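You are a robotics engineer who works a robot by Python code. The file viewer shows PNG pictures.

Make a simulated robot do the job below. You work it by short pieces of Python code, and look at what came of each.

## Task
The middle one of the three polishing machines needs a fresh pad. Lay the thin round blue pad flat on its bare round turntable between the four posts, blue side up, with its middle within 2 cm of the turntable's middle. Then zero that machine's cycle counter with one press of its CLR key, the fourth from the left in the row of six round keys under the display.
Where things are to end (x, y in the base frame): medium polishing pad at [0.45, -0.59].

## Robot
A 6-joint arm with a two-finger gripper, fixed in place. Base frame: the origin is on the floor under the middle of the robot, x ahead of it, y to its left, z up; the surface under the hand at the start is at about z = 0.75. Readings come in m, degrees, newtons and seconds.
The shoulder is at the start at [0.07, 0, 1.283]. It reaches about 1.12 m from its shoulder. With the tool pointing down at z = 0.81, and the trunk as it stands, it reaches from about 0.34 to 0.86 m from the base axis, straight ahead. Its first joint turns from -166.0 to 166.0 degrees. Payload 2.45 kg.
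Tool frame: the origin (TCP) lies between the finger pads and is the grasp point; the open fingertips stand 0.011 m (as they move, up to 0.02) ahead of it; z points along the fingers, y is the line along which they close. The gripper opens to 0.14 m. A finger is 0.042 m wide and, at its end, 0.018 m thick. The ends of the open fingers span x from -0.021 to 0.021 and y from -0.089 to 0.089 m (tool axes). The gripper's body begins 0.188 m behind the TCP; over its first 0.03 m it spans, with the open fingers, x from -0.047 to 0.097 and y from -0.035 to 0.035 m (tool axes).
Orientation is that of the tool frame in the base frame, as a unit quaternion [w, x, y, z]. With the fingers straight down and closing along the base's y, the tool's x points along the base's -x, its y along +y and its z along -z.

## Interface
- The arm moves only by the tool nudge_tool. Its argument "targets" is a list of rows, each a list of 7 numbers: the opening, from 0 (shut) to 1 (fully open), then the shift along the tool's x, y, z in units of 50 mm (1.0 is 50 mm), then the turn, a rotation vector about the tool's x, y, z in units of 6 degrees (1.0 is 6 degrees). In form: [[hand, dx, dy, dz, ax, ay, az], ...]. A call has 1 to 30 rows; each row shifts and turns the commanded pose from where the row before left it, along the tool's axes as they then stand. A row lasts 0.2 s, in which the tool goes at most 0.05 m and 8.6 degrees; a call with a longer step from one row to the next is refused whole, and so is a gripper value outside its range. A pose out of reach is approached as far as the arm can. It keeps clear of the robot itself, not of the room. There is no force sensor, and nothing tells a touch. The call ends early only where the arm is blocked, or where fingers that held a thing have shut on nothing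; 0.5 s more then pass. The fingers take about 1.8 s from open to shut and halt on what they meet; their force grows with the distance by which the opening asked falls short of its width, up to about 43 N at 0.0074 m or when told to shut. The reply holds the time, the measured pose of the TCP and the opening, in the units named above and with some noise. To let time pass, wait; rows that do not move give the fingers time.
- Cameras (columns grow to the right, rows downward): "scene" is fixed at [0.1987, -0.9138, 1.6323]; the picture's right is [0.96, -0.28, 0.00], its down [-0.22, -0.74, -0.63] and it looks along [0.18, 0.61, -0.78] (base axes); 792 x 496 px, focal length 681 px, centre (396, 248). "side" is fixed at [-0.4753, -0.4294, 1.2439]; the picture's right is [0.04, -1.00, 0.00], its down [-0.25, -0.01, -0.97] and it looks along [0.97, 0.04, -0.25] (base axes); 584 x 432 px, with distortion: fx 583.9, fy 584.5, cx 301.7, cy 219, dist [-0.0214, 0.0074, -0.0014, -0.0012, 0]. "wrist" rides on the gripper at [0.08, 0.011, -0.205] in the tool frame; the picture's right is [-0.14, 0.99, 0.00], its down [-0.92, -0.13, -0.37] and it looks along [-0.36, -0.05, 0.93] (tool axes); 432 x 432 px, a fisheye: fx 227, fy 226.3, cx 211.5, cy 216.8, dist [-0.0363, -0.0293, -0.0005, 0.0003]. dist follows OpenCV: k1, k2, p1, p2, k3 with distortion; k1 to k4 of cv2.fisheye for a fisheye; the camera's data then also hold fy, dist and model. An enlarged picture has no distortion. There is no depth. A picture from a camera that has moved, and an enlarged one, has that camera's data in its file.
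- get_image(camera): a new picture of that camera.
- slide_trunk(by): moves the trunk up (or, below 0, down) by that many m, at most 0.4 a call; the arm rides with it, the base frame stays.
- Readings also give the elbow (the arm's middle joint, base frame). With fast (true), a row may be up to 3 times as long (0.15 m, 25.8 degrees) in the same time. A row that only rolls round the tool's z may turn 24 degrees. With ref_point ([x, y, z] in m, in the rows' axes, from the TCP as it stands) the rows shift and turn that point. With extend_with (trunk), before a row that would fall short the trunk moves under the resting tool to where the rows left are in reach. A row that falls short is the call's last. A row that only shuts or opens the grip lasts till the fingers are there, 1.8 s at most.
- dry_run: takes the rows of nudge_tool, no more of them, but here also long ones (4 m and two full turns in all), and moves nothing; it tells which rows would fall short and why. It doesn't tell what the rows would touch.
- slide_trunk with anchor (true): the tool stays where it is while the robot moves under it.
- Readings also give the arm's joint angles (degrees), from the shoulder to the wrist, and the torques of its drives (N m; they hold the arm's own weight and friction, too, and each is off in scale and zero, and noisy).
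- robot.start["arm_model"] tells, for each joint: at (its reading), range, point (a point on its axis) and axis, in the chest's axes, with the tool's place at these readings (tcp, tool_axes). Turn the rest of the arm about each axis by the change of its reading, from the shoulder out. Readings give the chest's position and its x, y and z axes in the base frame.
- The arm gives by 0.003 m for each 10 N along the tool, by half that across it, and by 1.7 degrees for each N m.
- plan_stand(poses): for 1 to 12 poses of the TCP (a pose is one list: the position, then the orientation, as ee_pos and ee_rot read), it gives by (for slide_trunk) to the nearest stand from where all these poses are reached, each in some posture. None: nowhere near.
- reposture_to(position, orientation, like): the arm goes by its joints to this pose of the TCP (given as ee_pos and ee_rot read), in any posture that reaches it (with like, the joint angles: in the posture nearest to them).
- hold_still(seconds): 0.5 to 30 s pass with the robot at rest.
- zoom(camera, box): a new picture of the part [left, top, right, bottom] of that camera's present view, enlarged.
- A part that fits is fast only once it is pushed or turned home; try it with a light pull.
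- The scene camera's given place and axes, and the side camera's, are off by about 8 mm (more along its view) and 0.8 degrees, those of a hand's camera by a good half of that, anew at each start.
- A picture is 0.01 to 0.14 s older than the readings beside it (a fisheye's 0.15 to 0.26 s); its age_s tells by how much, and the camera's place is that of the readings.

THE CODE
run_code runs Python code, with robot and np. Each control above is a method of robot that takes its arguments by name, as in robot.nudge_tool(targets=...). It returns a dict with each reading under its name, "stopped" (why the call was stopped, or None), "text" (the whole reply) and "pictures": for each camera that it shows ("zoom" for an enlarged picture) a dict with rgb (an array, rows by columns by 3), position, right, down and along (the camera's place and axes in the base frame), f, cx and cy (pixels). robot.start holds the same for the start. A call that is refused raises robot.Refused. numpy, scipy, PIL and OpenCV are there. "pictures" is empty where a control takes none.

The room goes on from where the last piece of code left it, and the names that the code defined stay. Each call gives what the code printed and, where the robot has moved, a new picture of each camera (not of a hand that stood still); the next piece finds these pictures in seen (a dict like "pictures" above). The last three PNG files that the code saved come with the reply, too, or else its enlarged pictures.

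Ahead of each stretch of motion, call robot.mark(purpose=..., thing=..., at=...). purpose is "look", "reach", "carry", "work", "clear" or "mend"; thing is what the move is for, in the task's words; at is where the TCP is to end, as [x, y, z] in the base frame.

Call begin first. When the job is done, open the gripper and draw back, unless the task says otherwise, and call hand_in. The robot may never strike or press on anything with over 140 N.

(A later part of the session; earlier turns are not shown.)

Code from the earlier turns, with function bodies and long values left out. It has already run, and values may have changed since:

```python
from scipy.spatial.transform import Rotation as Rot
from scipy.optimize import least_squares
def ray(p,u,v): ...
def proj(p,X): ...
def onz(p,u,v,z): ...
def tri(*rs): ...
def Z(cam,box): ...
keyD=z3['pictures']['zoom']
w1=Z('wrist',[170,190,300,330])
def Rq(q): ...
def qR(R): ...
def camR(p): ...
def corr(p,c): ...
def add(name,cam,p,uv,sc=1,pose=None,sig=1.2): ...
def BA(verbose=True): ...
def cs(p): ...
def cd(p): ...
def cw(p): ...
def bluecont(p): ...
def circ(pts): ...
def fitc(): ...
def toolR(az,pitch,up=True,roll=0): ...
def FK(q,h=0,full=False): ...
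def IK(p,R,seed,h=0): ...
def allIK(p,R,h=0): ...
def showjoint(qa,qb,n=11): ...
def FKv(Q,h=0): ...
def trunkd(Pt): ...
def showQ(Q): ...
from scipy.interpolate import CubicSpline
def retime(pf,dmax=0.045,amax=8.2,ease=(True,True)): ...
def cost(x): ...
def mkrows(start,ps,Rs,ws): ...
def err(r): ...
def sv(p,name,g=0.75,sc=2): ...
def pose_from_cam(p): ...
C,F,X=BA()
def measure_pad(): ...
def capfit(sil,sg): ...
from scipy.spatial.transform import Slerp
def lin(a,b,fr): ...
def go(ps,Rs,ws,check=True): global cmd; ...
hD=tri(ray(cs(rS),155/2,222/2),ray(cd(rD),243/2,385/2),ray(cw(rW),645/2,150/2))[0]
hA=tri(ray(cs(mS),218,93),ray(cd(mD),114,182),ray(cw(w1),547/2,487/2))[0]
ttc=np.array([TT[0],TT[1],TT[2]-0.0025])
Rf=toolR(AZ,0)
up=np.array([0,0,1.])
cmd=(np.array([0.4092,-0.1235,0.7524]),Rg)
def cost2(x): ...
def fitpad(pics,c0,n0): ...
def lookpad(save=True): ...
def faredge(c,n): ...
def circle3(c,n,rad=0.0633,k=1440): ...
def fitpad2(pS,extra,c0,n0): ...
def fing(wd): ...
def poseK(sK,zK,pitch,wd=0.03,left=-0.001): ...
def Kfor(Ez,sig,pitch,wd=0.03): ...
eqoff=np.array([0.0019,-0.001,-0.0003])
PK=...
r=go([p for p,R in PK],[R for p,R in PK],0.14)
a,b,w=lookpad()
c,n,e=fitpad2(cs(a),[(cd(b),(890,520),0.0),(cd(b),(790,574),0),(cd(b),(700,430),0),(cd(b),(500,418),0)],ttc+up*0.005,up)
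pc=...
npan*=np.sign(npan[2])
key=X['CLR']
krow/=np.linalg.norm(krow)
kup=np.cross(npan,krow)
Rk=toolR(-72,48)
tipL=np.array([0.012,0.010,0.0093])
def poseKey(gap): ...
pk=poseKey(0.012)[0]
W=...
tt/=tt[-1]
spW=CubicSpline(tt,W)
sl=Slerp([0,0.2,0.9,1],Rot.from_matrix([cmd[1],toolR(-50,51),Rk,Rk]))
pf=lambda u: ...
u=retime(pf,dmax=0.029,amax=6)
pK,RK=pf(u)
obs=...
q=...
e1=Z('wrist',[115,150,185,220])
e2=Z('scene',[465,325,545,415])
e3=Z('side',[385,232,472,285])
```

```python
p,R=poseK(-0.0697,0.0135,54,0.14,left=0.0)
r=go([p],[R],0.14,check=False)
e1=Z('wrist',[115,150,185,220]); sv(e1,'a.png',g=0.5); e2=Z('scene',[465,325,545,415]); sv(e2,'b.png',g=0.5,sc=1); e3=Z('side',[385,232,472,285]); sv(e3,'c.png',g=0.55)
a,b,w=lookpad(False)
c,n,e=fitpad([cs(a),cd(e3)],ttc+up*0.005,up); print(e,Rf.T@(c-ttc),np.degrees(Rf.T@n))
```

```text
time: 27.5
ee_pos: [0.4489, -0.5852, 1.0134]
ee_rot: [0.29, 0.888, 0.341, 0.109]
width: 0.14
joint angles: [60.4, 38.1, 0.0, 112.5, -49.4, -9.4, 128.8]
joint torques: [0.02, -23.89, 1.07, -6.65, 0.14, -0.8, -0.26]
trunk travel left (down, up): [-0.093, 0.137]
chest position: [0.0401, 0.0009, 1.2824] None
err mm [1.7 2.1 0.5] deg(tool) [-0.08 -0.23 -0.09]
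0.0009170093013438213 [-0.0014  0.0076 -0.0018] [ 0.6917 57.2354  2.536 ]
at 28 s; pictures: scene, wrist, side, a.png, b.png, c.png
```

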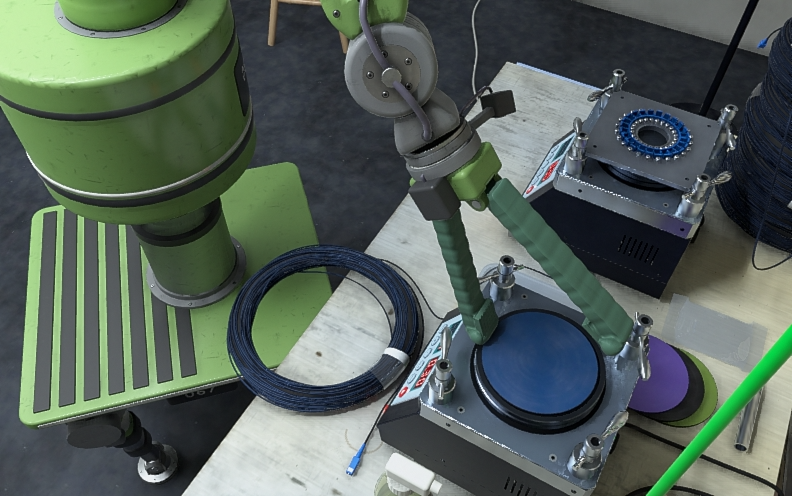

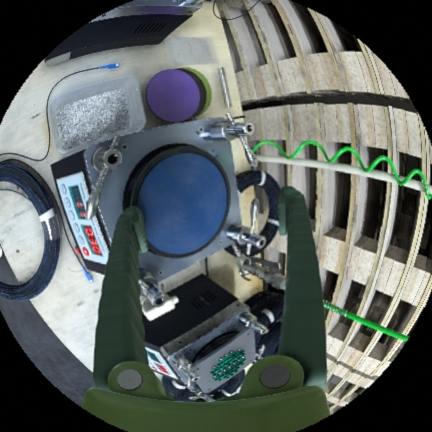

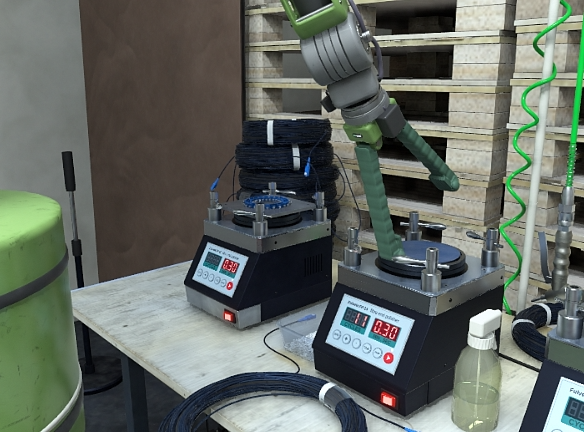

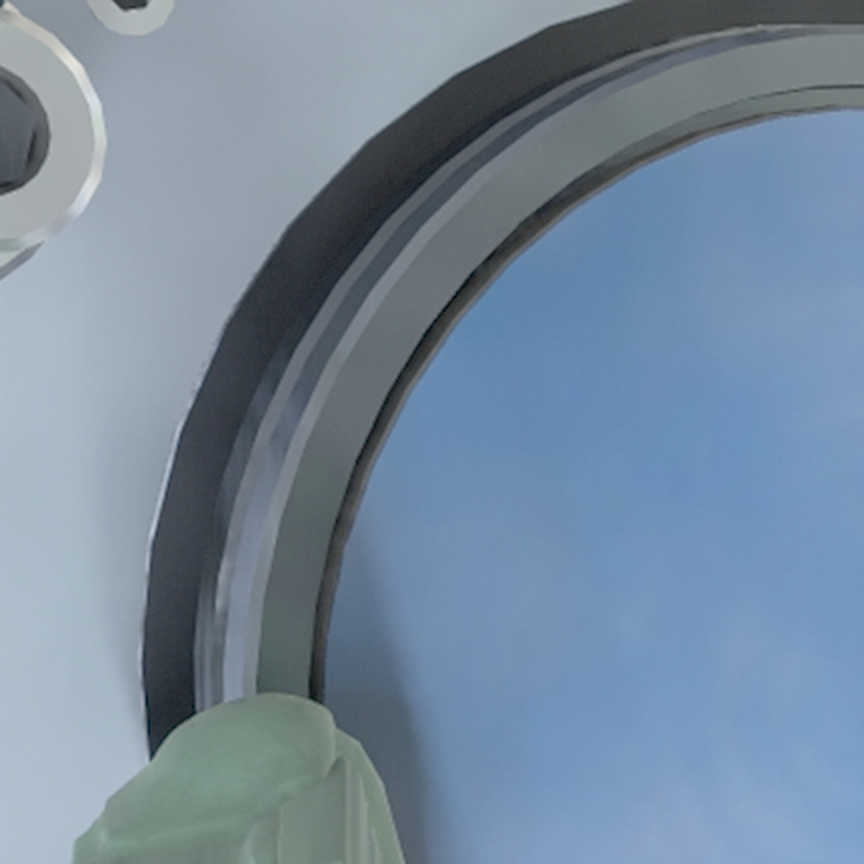

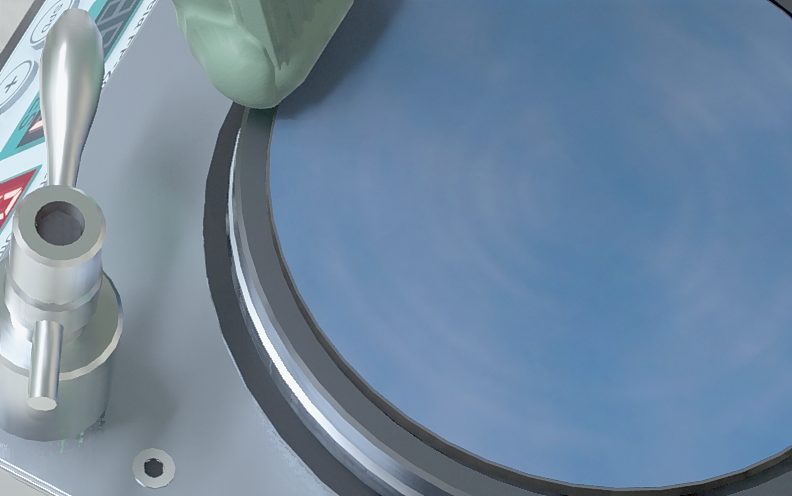

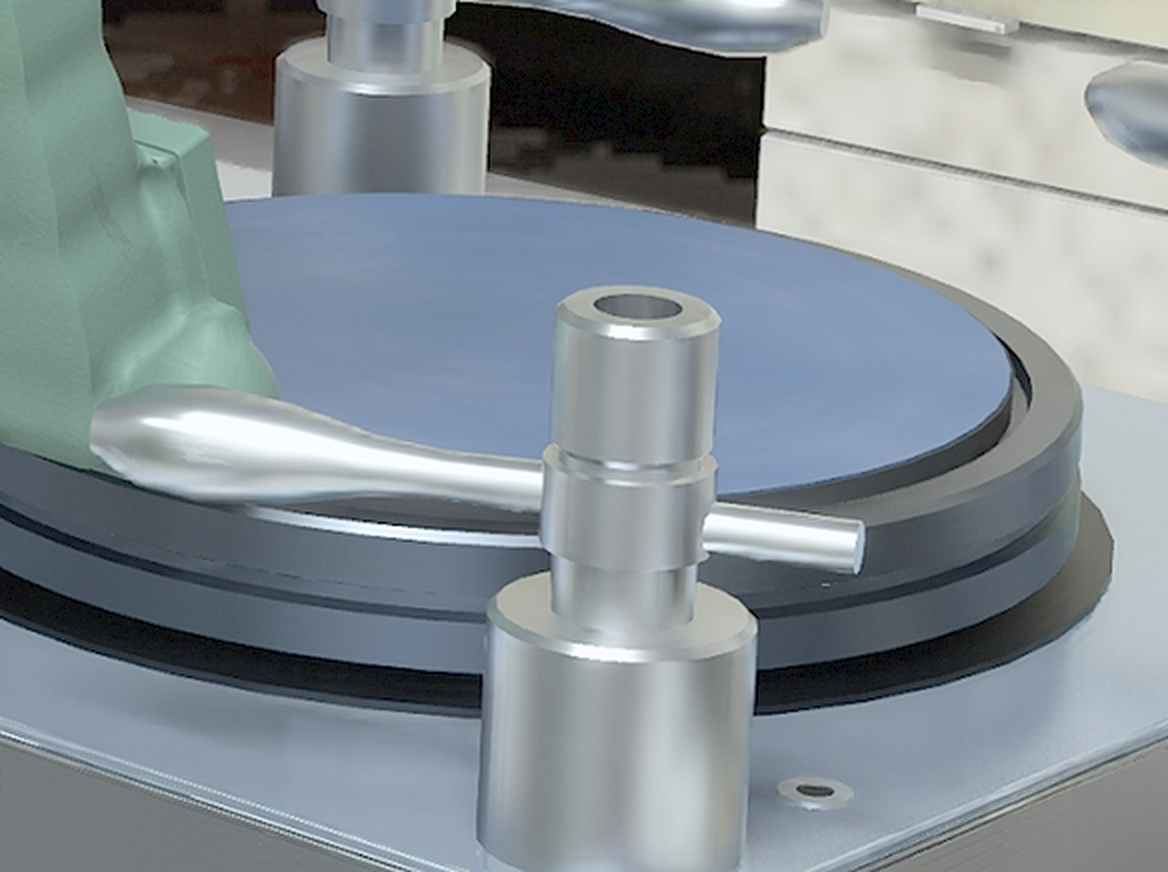

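```python
c,n,e=fitpad2(cs(a),[(cd(e3),(1011,372),0.0),(cd(e3),(725,493),0),(cd(e3),(900,462),0),(cd(e3),(400,193),0),(cd(e3),(760,230),0)],ttc+up*0.005,up)
print(e,'centre',Rf.T@(c-ttc),c,'tilt',np.degrees(Rf.T@n))
Rk=toolR(-72,51); pk=poseKey(0.010)[0]
W=np.array([cmd[0],ttc+Rf@[-0.001,0.088,-0.02],ttc+Rf@[-0.005,0.104,-0.08],ttc+Rf@[-0.013,0.075,-0.15],ttc+Rf@[-0.018,0.01,-0.185],ttc+Rf@[-0.021,-0.06,-0.19],poseKey(0.023)[0],pk])
tt=np.r_[0,np.cumsum(np.linalg.norm(np.diff(W,axis=0),axis=1))];tt/=tt[-1]; spW=CubicSpline(tt,W)
sl=Slerp([0,0.2,0.9,1],Rot.from_matrix([cmd[1],toolR(-50,52),Rk,Rk]))
u=retime(pf,dmax=0.031,amax=6); pK,RK=pf(u)
robot.mark(purpose='reach',thing='CLR key of the middle polishing machine',at=[float(v) for v in pk])
r=go(pK[1:],RK[1:],0.0)
def lookkey():
    a=Z('scene',[365,335,465,425]); b=Z('side',[325,295,415,380]); w=Z('wrist',[160,150,275,265])
    sv(a,'a.png',g=0.85);sv(b,'b.png',g=0.85);sv(w,'c.png',g=0.85); return a,b,w
a,b,w=lookkey()
```

```text
(np.float64(0.00016003339162296663), np.float64(0.8755760368663594)) centre [-0.0001  0.0047 -0.0017] [ 0.4515 -0.591   0.9558] tilt [ 0.0776 57.2954 -0.1833]
time: 30.8
ee_pos: [0.3183, -0.4724, 0.8434]
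ee_rot: [0.33, 0.931, 0.147, 0.05]
width: 0.0001
joint angles: [56.5, 57.0, 0.0, 134.0, 12.9, -49.8, 93.6]
joint torques: [0.29, -22.59, 0.6, 0.28, -0.17, -1.0, -0.22]
trunk travel left (down, up): [-0.093, 0.137]
chest position: [0.0399, 0.0009, 1.2824] None
err mm [ 1.6  1.9 -0.6] deg(tool) [ 0.   -0.26 -0.04]
at 31 s; pictures: scene, wrist, side, a.png, b.png, c.png
```

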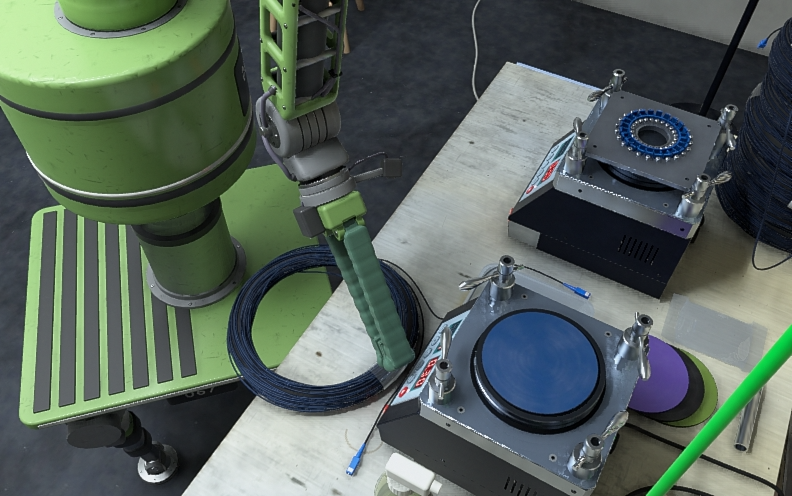

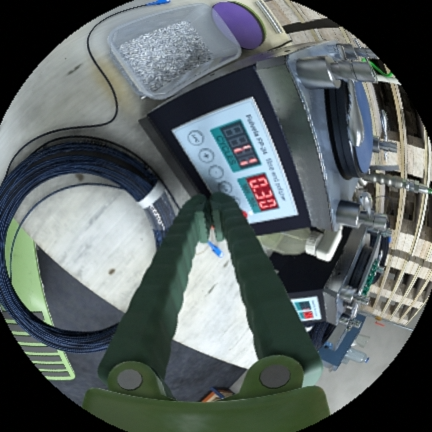

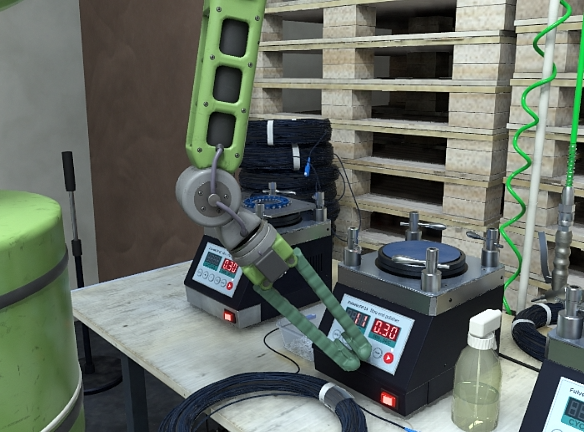

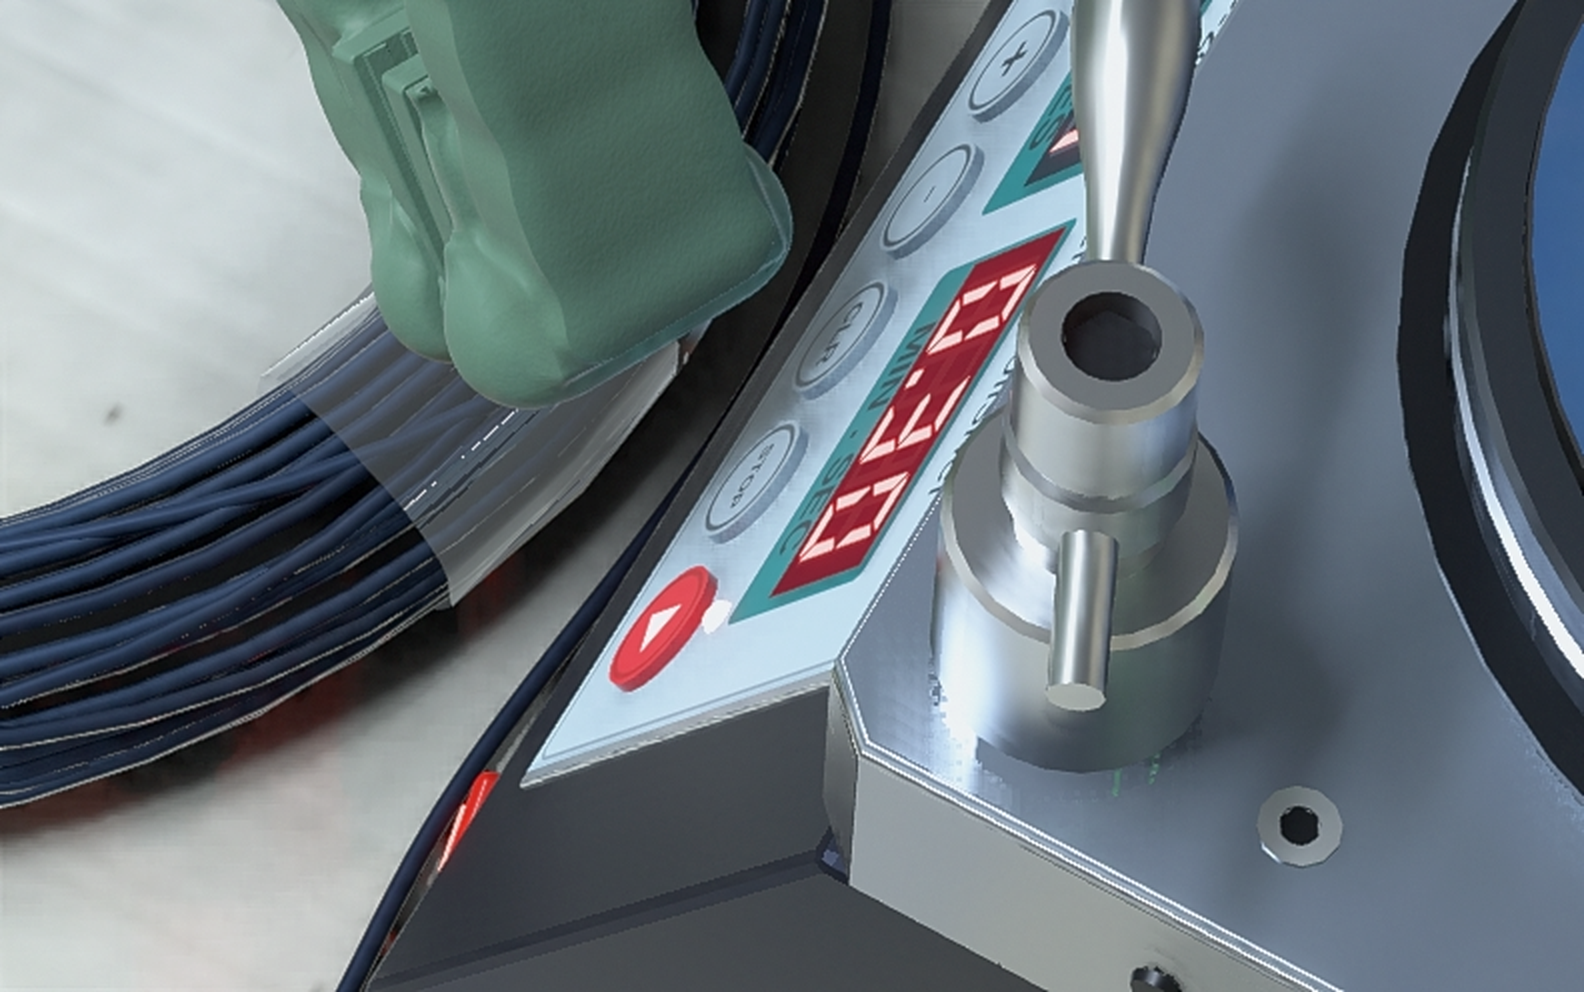

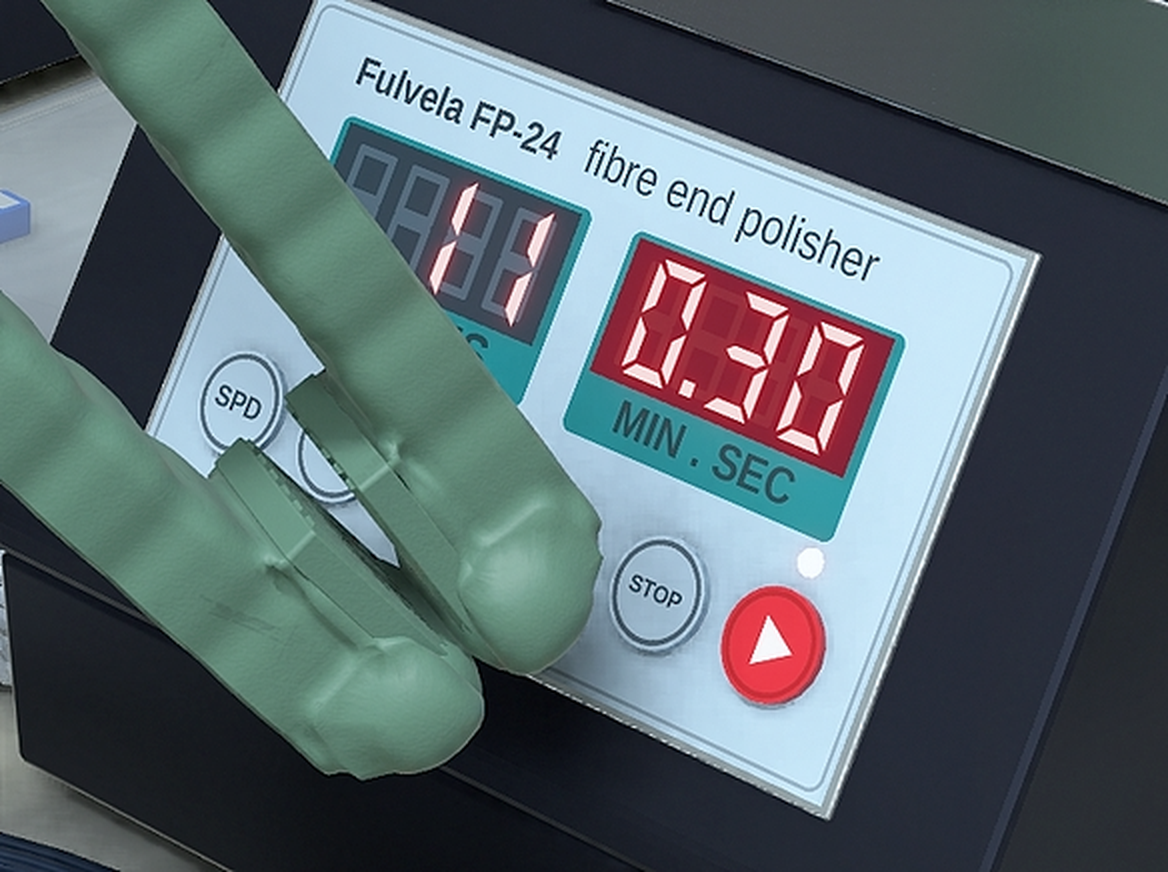

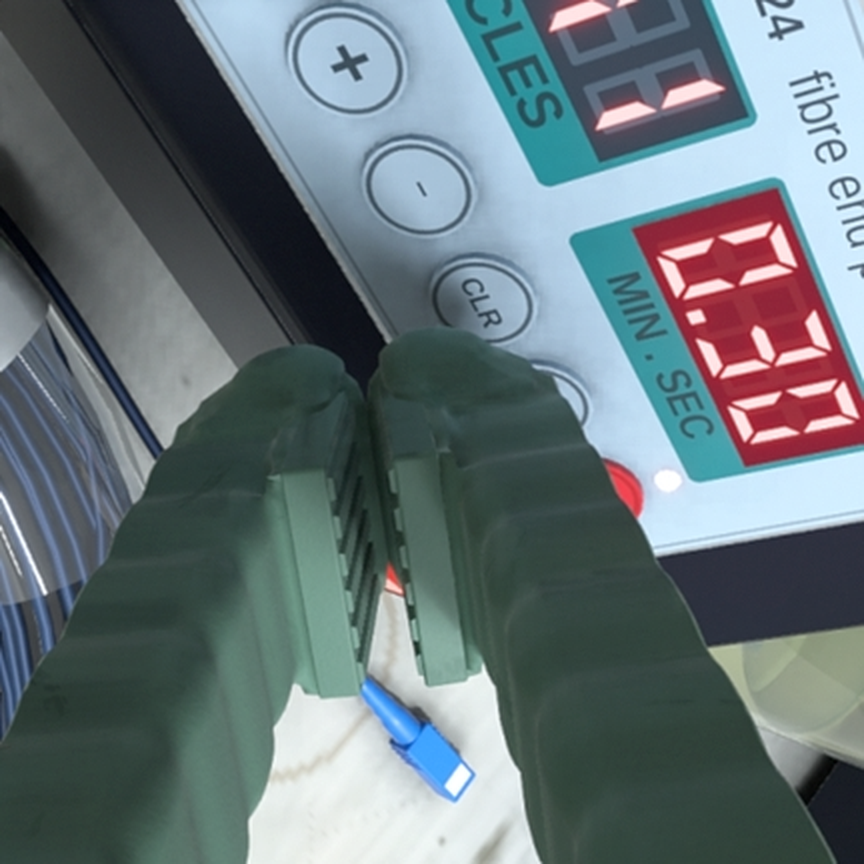

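```python
sil=[(cs(a),[(775,172),(792,215),(780,272),(745,303),(650,355),(560,402),(520,408),(475,392),(447,345)]),(cd(b),[(598,590),(582,640),(555,667),(520,674),(490,665)])]
def rr(x):
    ax=np.array([x+Rk[:,0]*t for t in np.linspace(-0.0245,0,50)]); out=[]
    for p,L in sil:
        for u_,v_ in L:
            o,d=ray(p,(u_+.5)/2,(v_+.5)/2); out.append(np.min(np.linalg.norm(np.cross(ax-o,d),axis=1))-0.010)
    return out
so=least_squares(rr,key+npan*0.02,x_scale=0.001); Sx=so.x
kS_=tri(ray(cs(a),750.5/2,478.5/2),ray(cd(b),656.5/2,593.5/2))[0]; kG_=tri(ray(cs(a),658.5/2,627.5/2),ray(cd(b),770.5/2,645.5/2))[0]
print(kS_-X['STOP'],kG_-X['go'],2*kS_-kG_-key, proj(cs(a),key)*2)
Rp=np.stack([krow,kup,npan],1); print('sphere (right,up,out)',Rp.T@(Sx-key),np.std(so.fun))
print('wrist',proj(cw(w),[key,Sx,key+npan*0.02])*2)
```

```text
[-0.0005  0.0004  0.    ] [-0.0001  0.0004 -0.0001] [-0.0006  0.0004  0.0001] [[845.8019 335.7898]]
sphere (right,up,out) [-0.0001 -0.0024  0.021 ] 0.0004126712856251321
wrist [[477.165  310.2389]
 [436.5821 403.4144]
 [453.8035 397.0337]]
at 31 s; pictures: none, as the robot has not moved
```

```python
p0=cmd[0].copy()
ps=[p0+kup*k-npan*d for k,d in ((0.0015,0.005),(0.0022,0.0095),(0.0022,0.0125),(0.0022,0.0143))]
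robot.mark(purpose='work',thing='CLR key of the middle polishing machine',at=[float(v) for v in ps[-1]])
r=go(ps,[Rk]*4,0.0)
a,b,w=lookkey()
```

```text
time: 31.8
ee_pos: [0.3266, -0.4812, 0.8399]
ee_rot: [0.33, 0.931, 0.148, 0.051]
width: 0.0001
joint angles: [56.0, 57.4, 0.0, 131.9, 13.7, -48.0, 93.2]
joint torques: [-0.64, -23.65, 0.69, -0.37, -0.48, -1.45, -0.17]
trunk travel left (down, up): [-0.093, 0.137]
chest position: [0.0398, 0.0011, 1.2824] None
err mm [0.6 2.6 1.5] deg(tool) [-0.01 -0.11 -0.11]
at 32 s; pictures: scene, wrist, side, a.png, b.png, c.png
```

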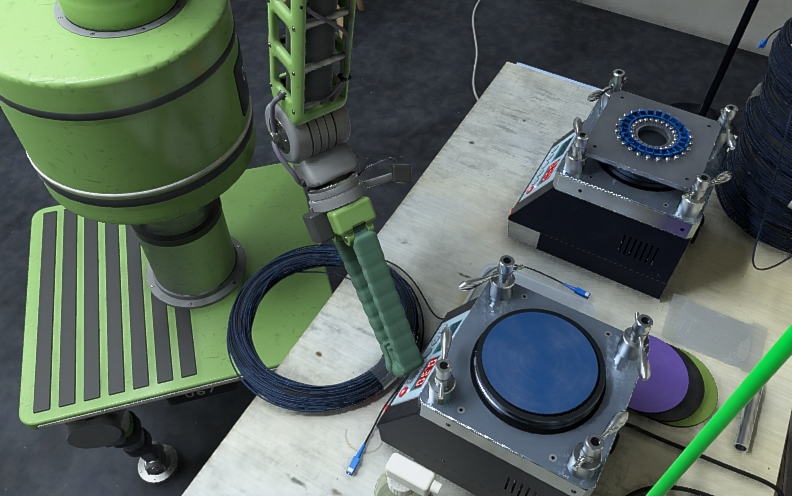

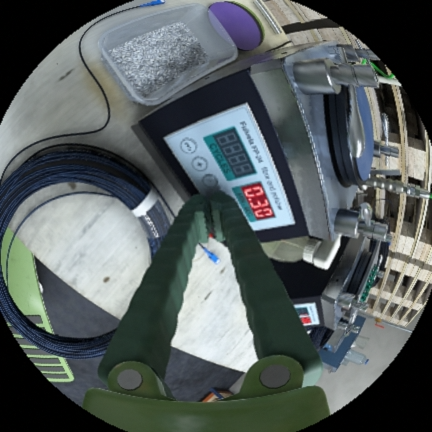

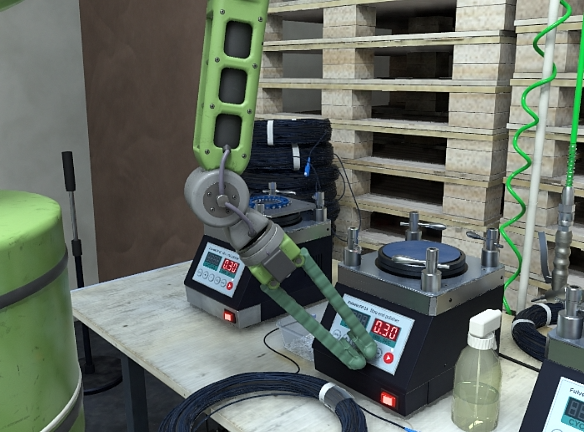

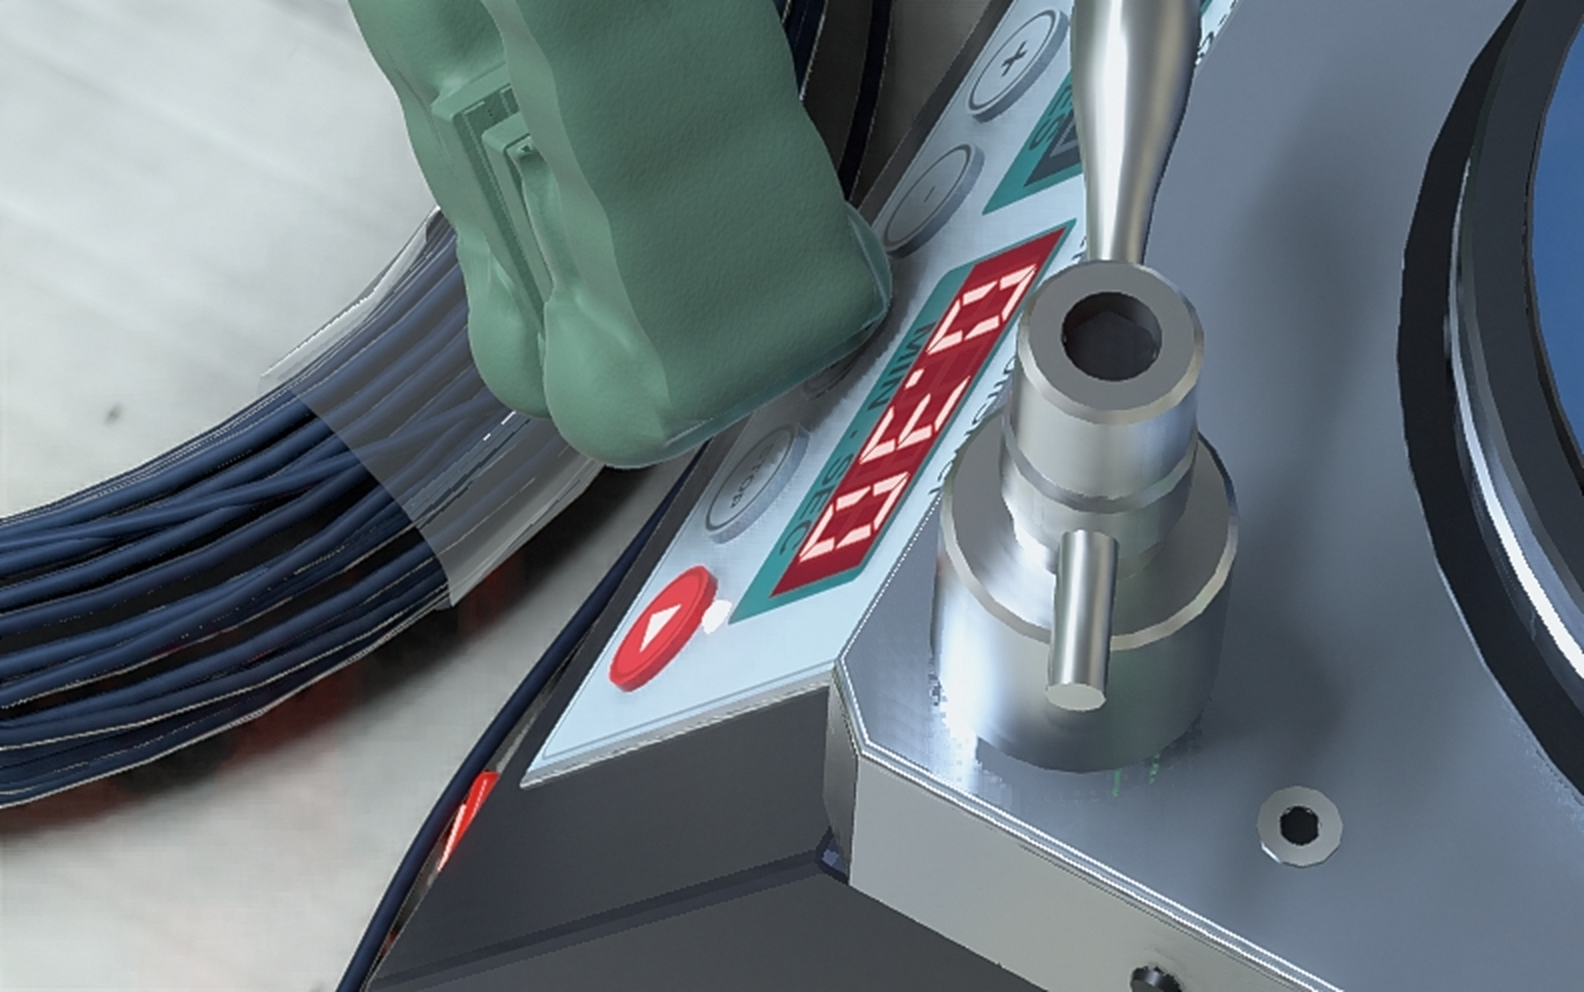

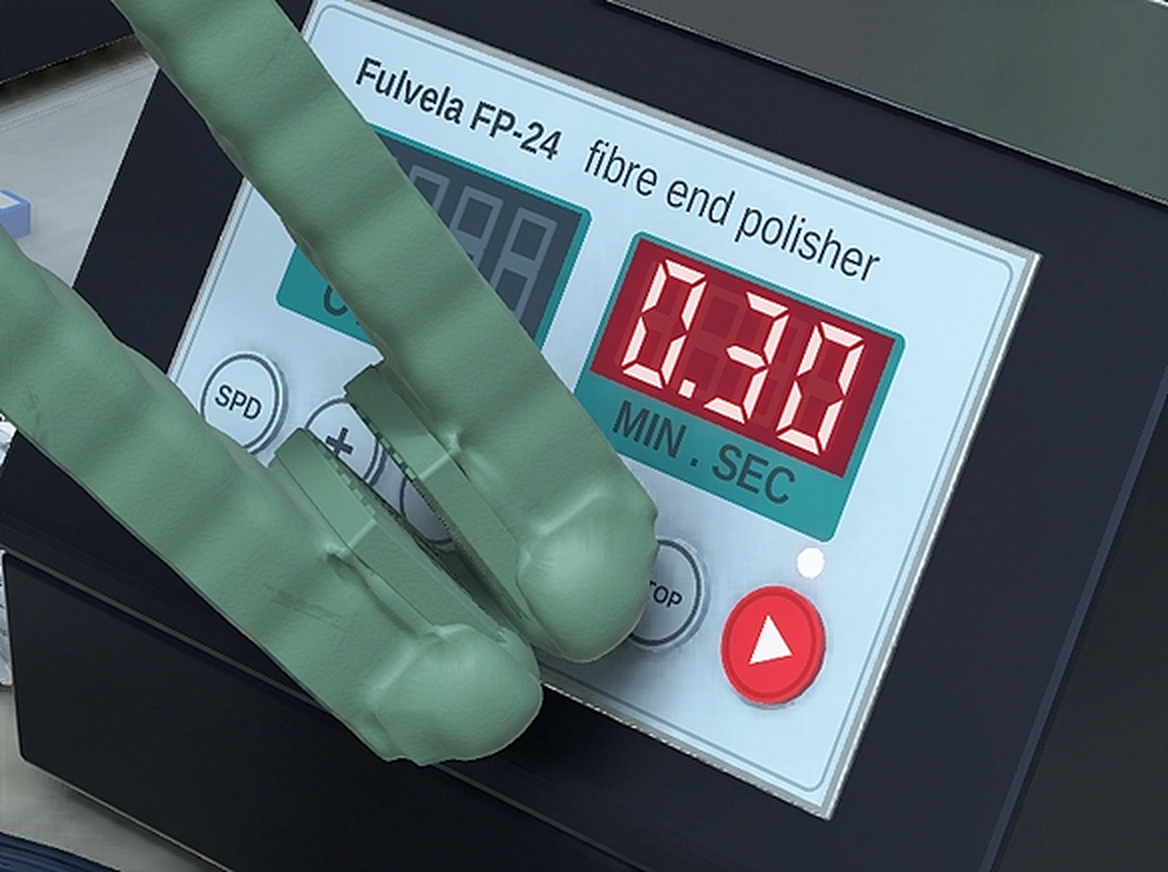

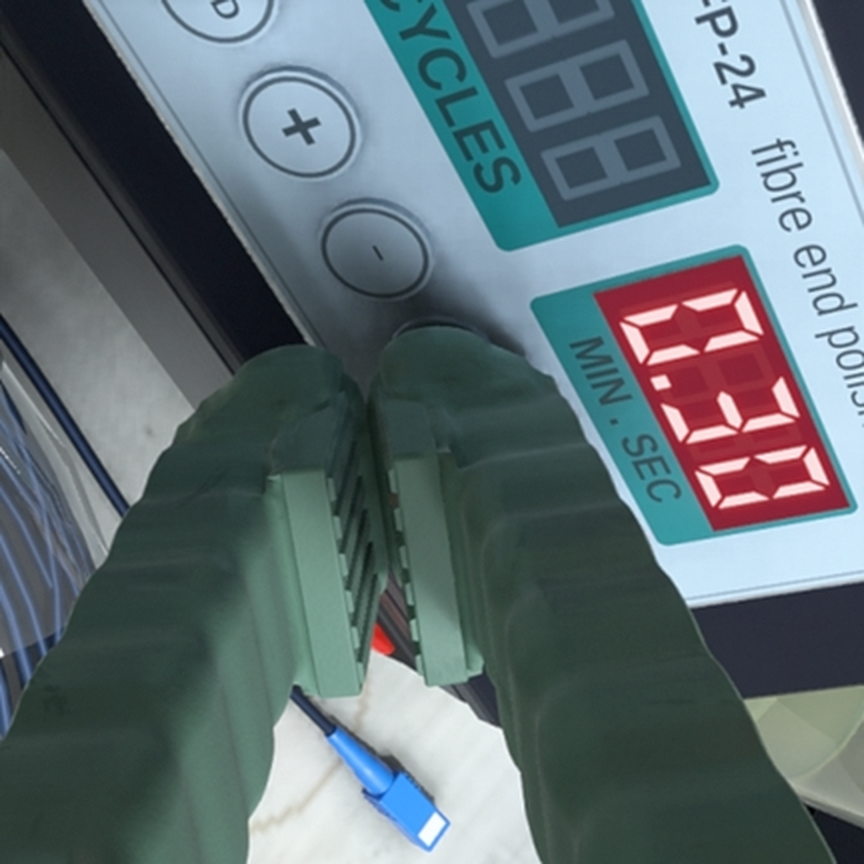

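```python
p0=cmd[0].copy(); pe=np.array([0.295,-0.405,0.915]); Re=toolR(-72,58)
p1=p0+npan*0.03
ps=[p0+npan*0.011,p1]; Rs=[Rk,Rk]
a_,b_=lin((p1,Rk),(pe,Re),[0.22,0.44,0.63,0.79,0.92,1]); ps+=a_;Rs+=b_
ws=[0,0.03]+[0.14]*6
print(IK(pe,Re,r['joint angles']))
robot.mark(purpose='clear',thing='CLR key of the middle polishing machine',at=[float(v) for v in pe])
r=go(ps,Rs,ws)
a=Z('scene',[440,265,640,440]); b=Z('side',[310,210,510,410]); e3=Z('side',[370,228,475,290])
sv(a,'a.png',g=0.7,sc=1);sv(b,'b.png',g=0.85);sv(e3,'c.png',g=0.6)
```

```text
(array([ 54.7848,  40.5437,   0.    , 145.6196,  14.7751, -37.9256,  92.9587]), np.float64(7.339045342292448e-16))
time: 33.8
ee_pos: [0.2972, -0.4039, 0.9164]
ee_rot: [0.272, 0.949, 0.152, 0.043]
width: 0.135
joint angles: [54.3, 40.6, 0.0, 145.8, 15.0, -38.1, 93.0]
joint torques: [0.9, -18.3, 0.5, -0.32, -0.12, -0.92, -0.14]
trunk travel left (down, up): [-0.093, 0.137]
chest position: [0.0402, 0.0011, 1.2824] None
err mm [2.2 1.1 1.4] deg(tool) [ 0.02  0.04 -0.19]
at 34 s; pictures: scene, wrist, side, a.png, b.png, c.png
```

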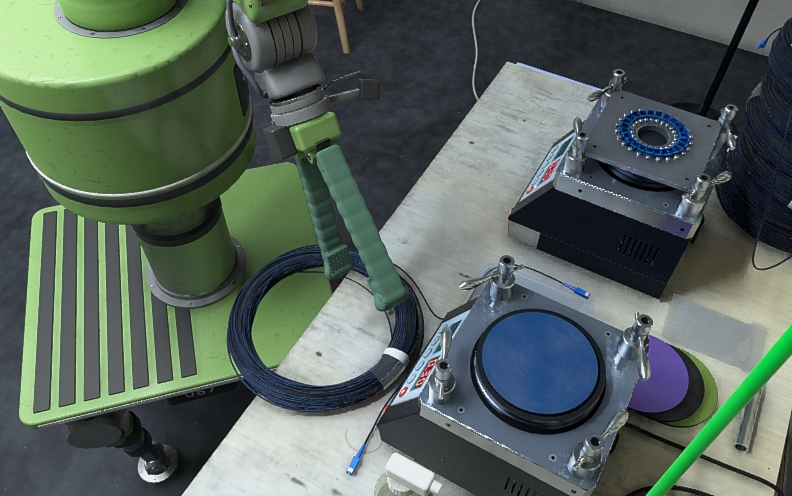

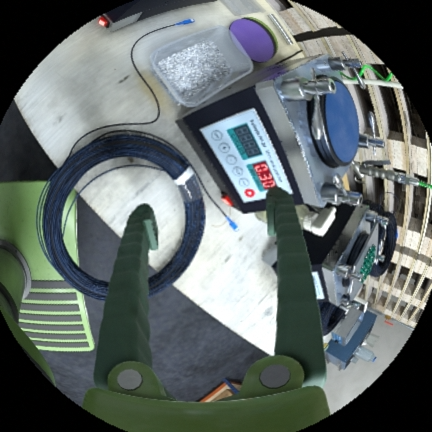

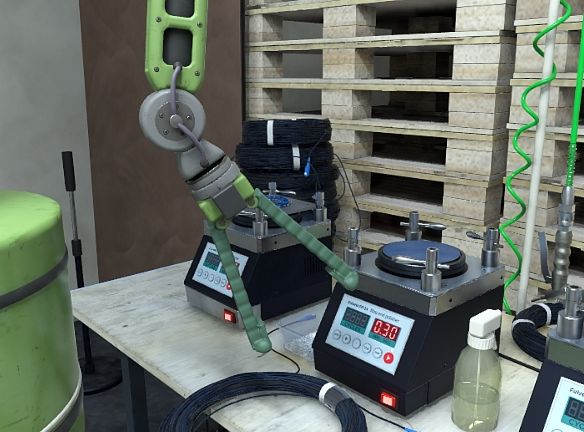

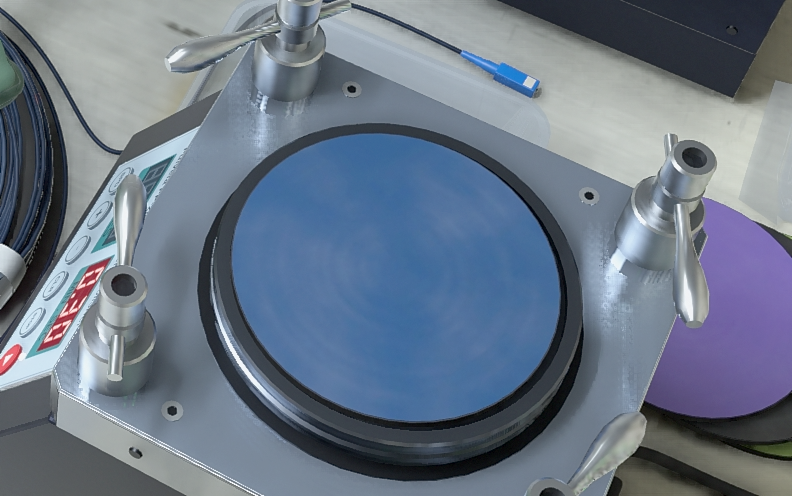

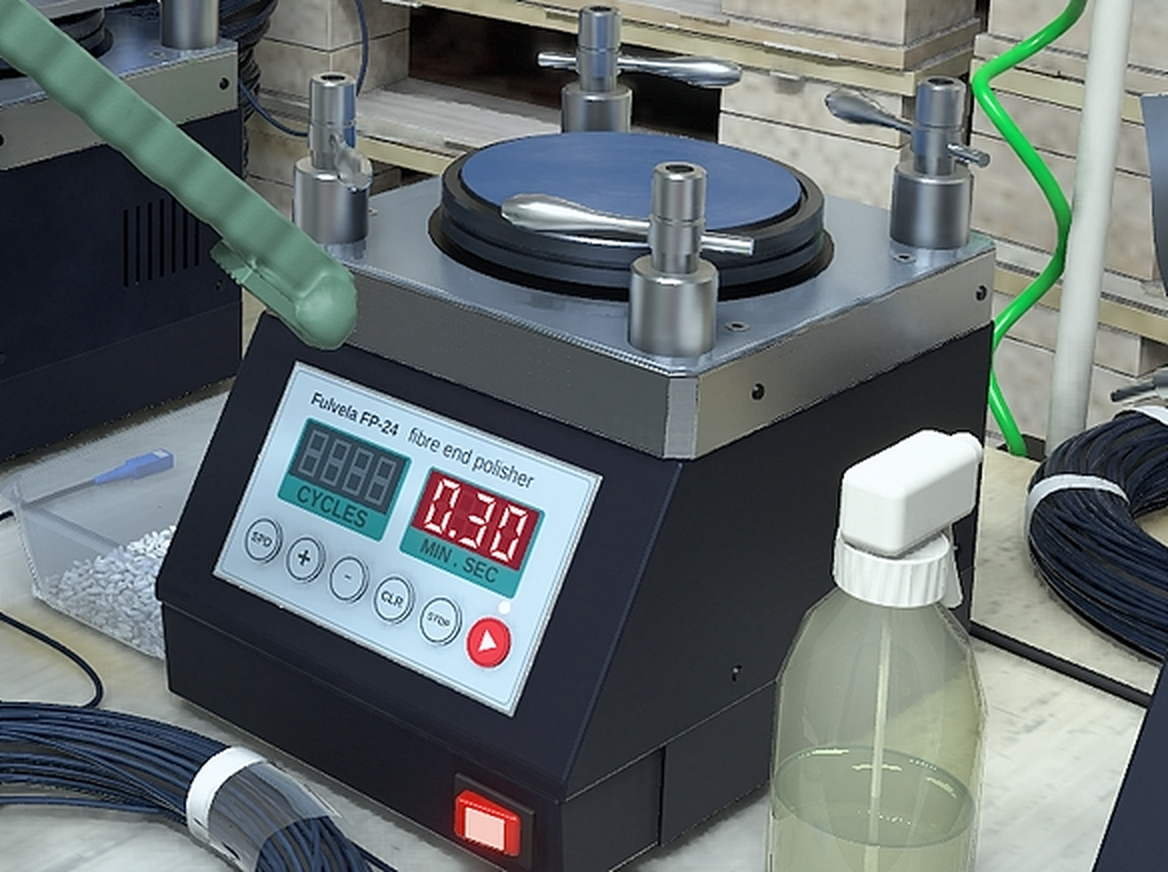

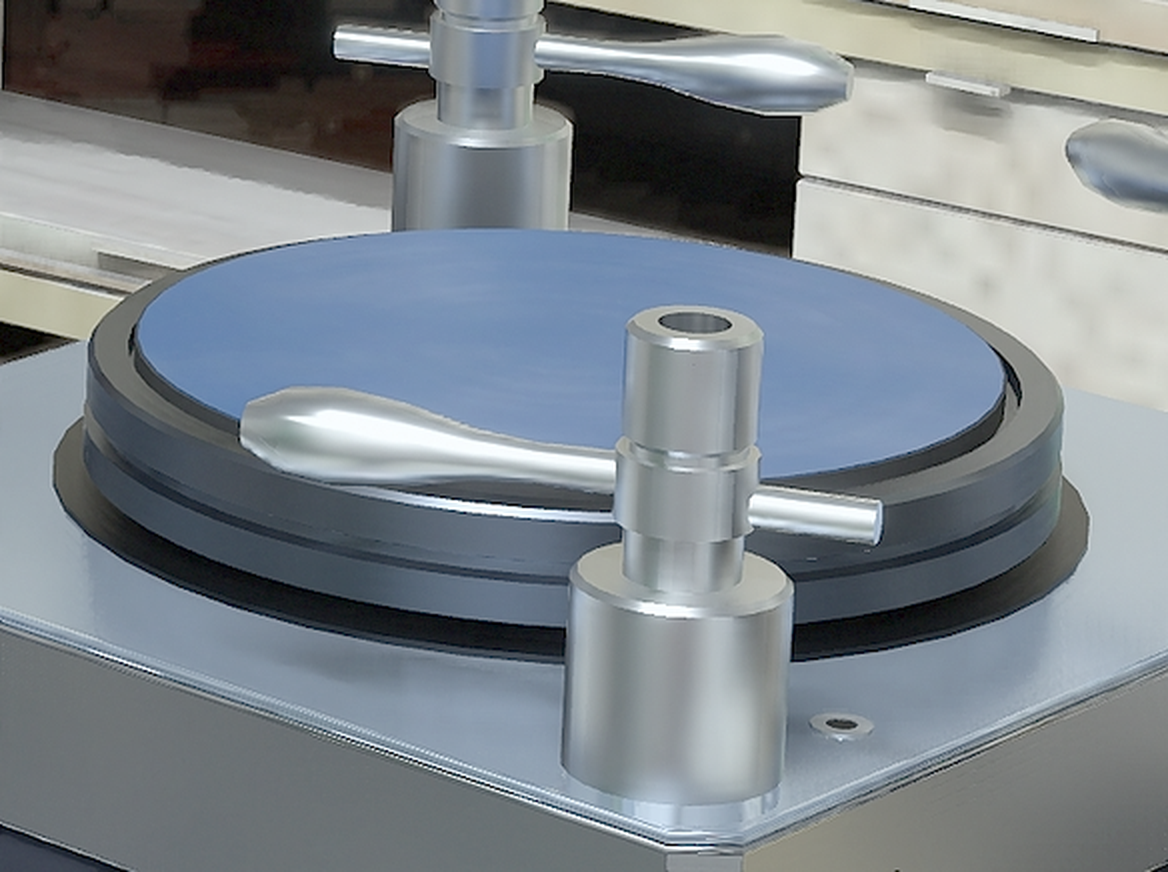

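Request:
hand_in()

```text
Handed in.
```

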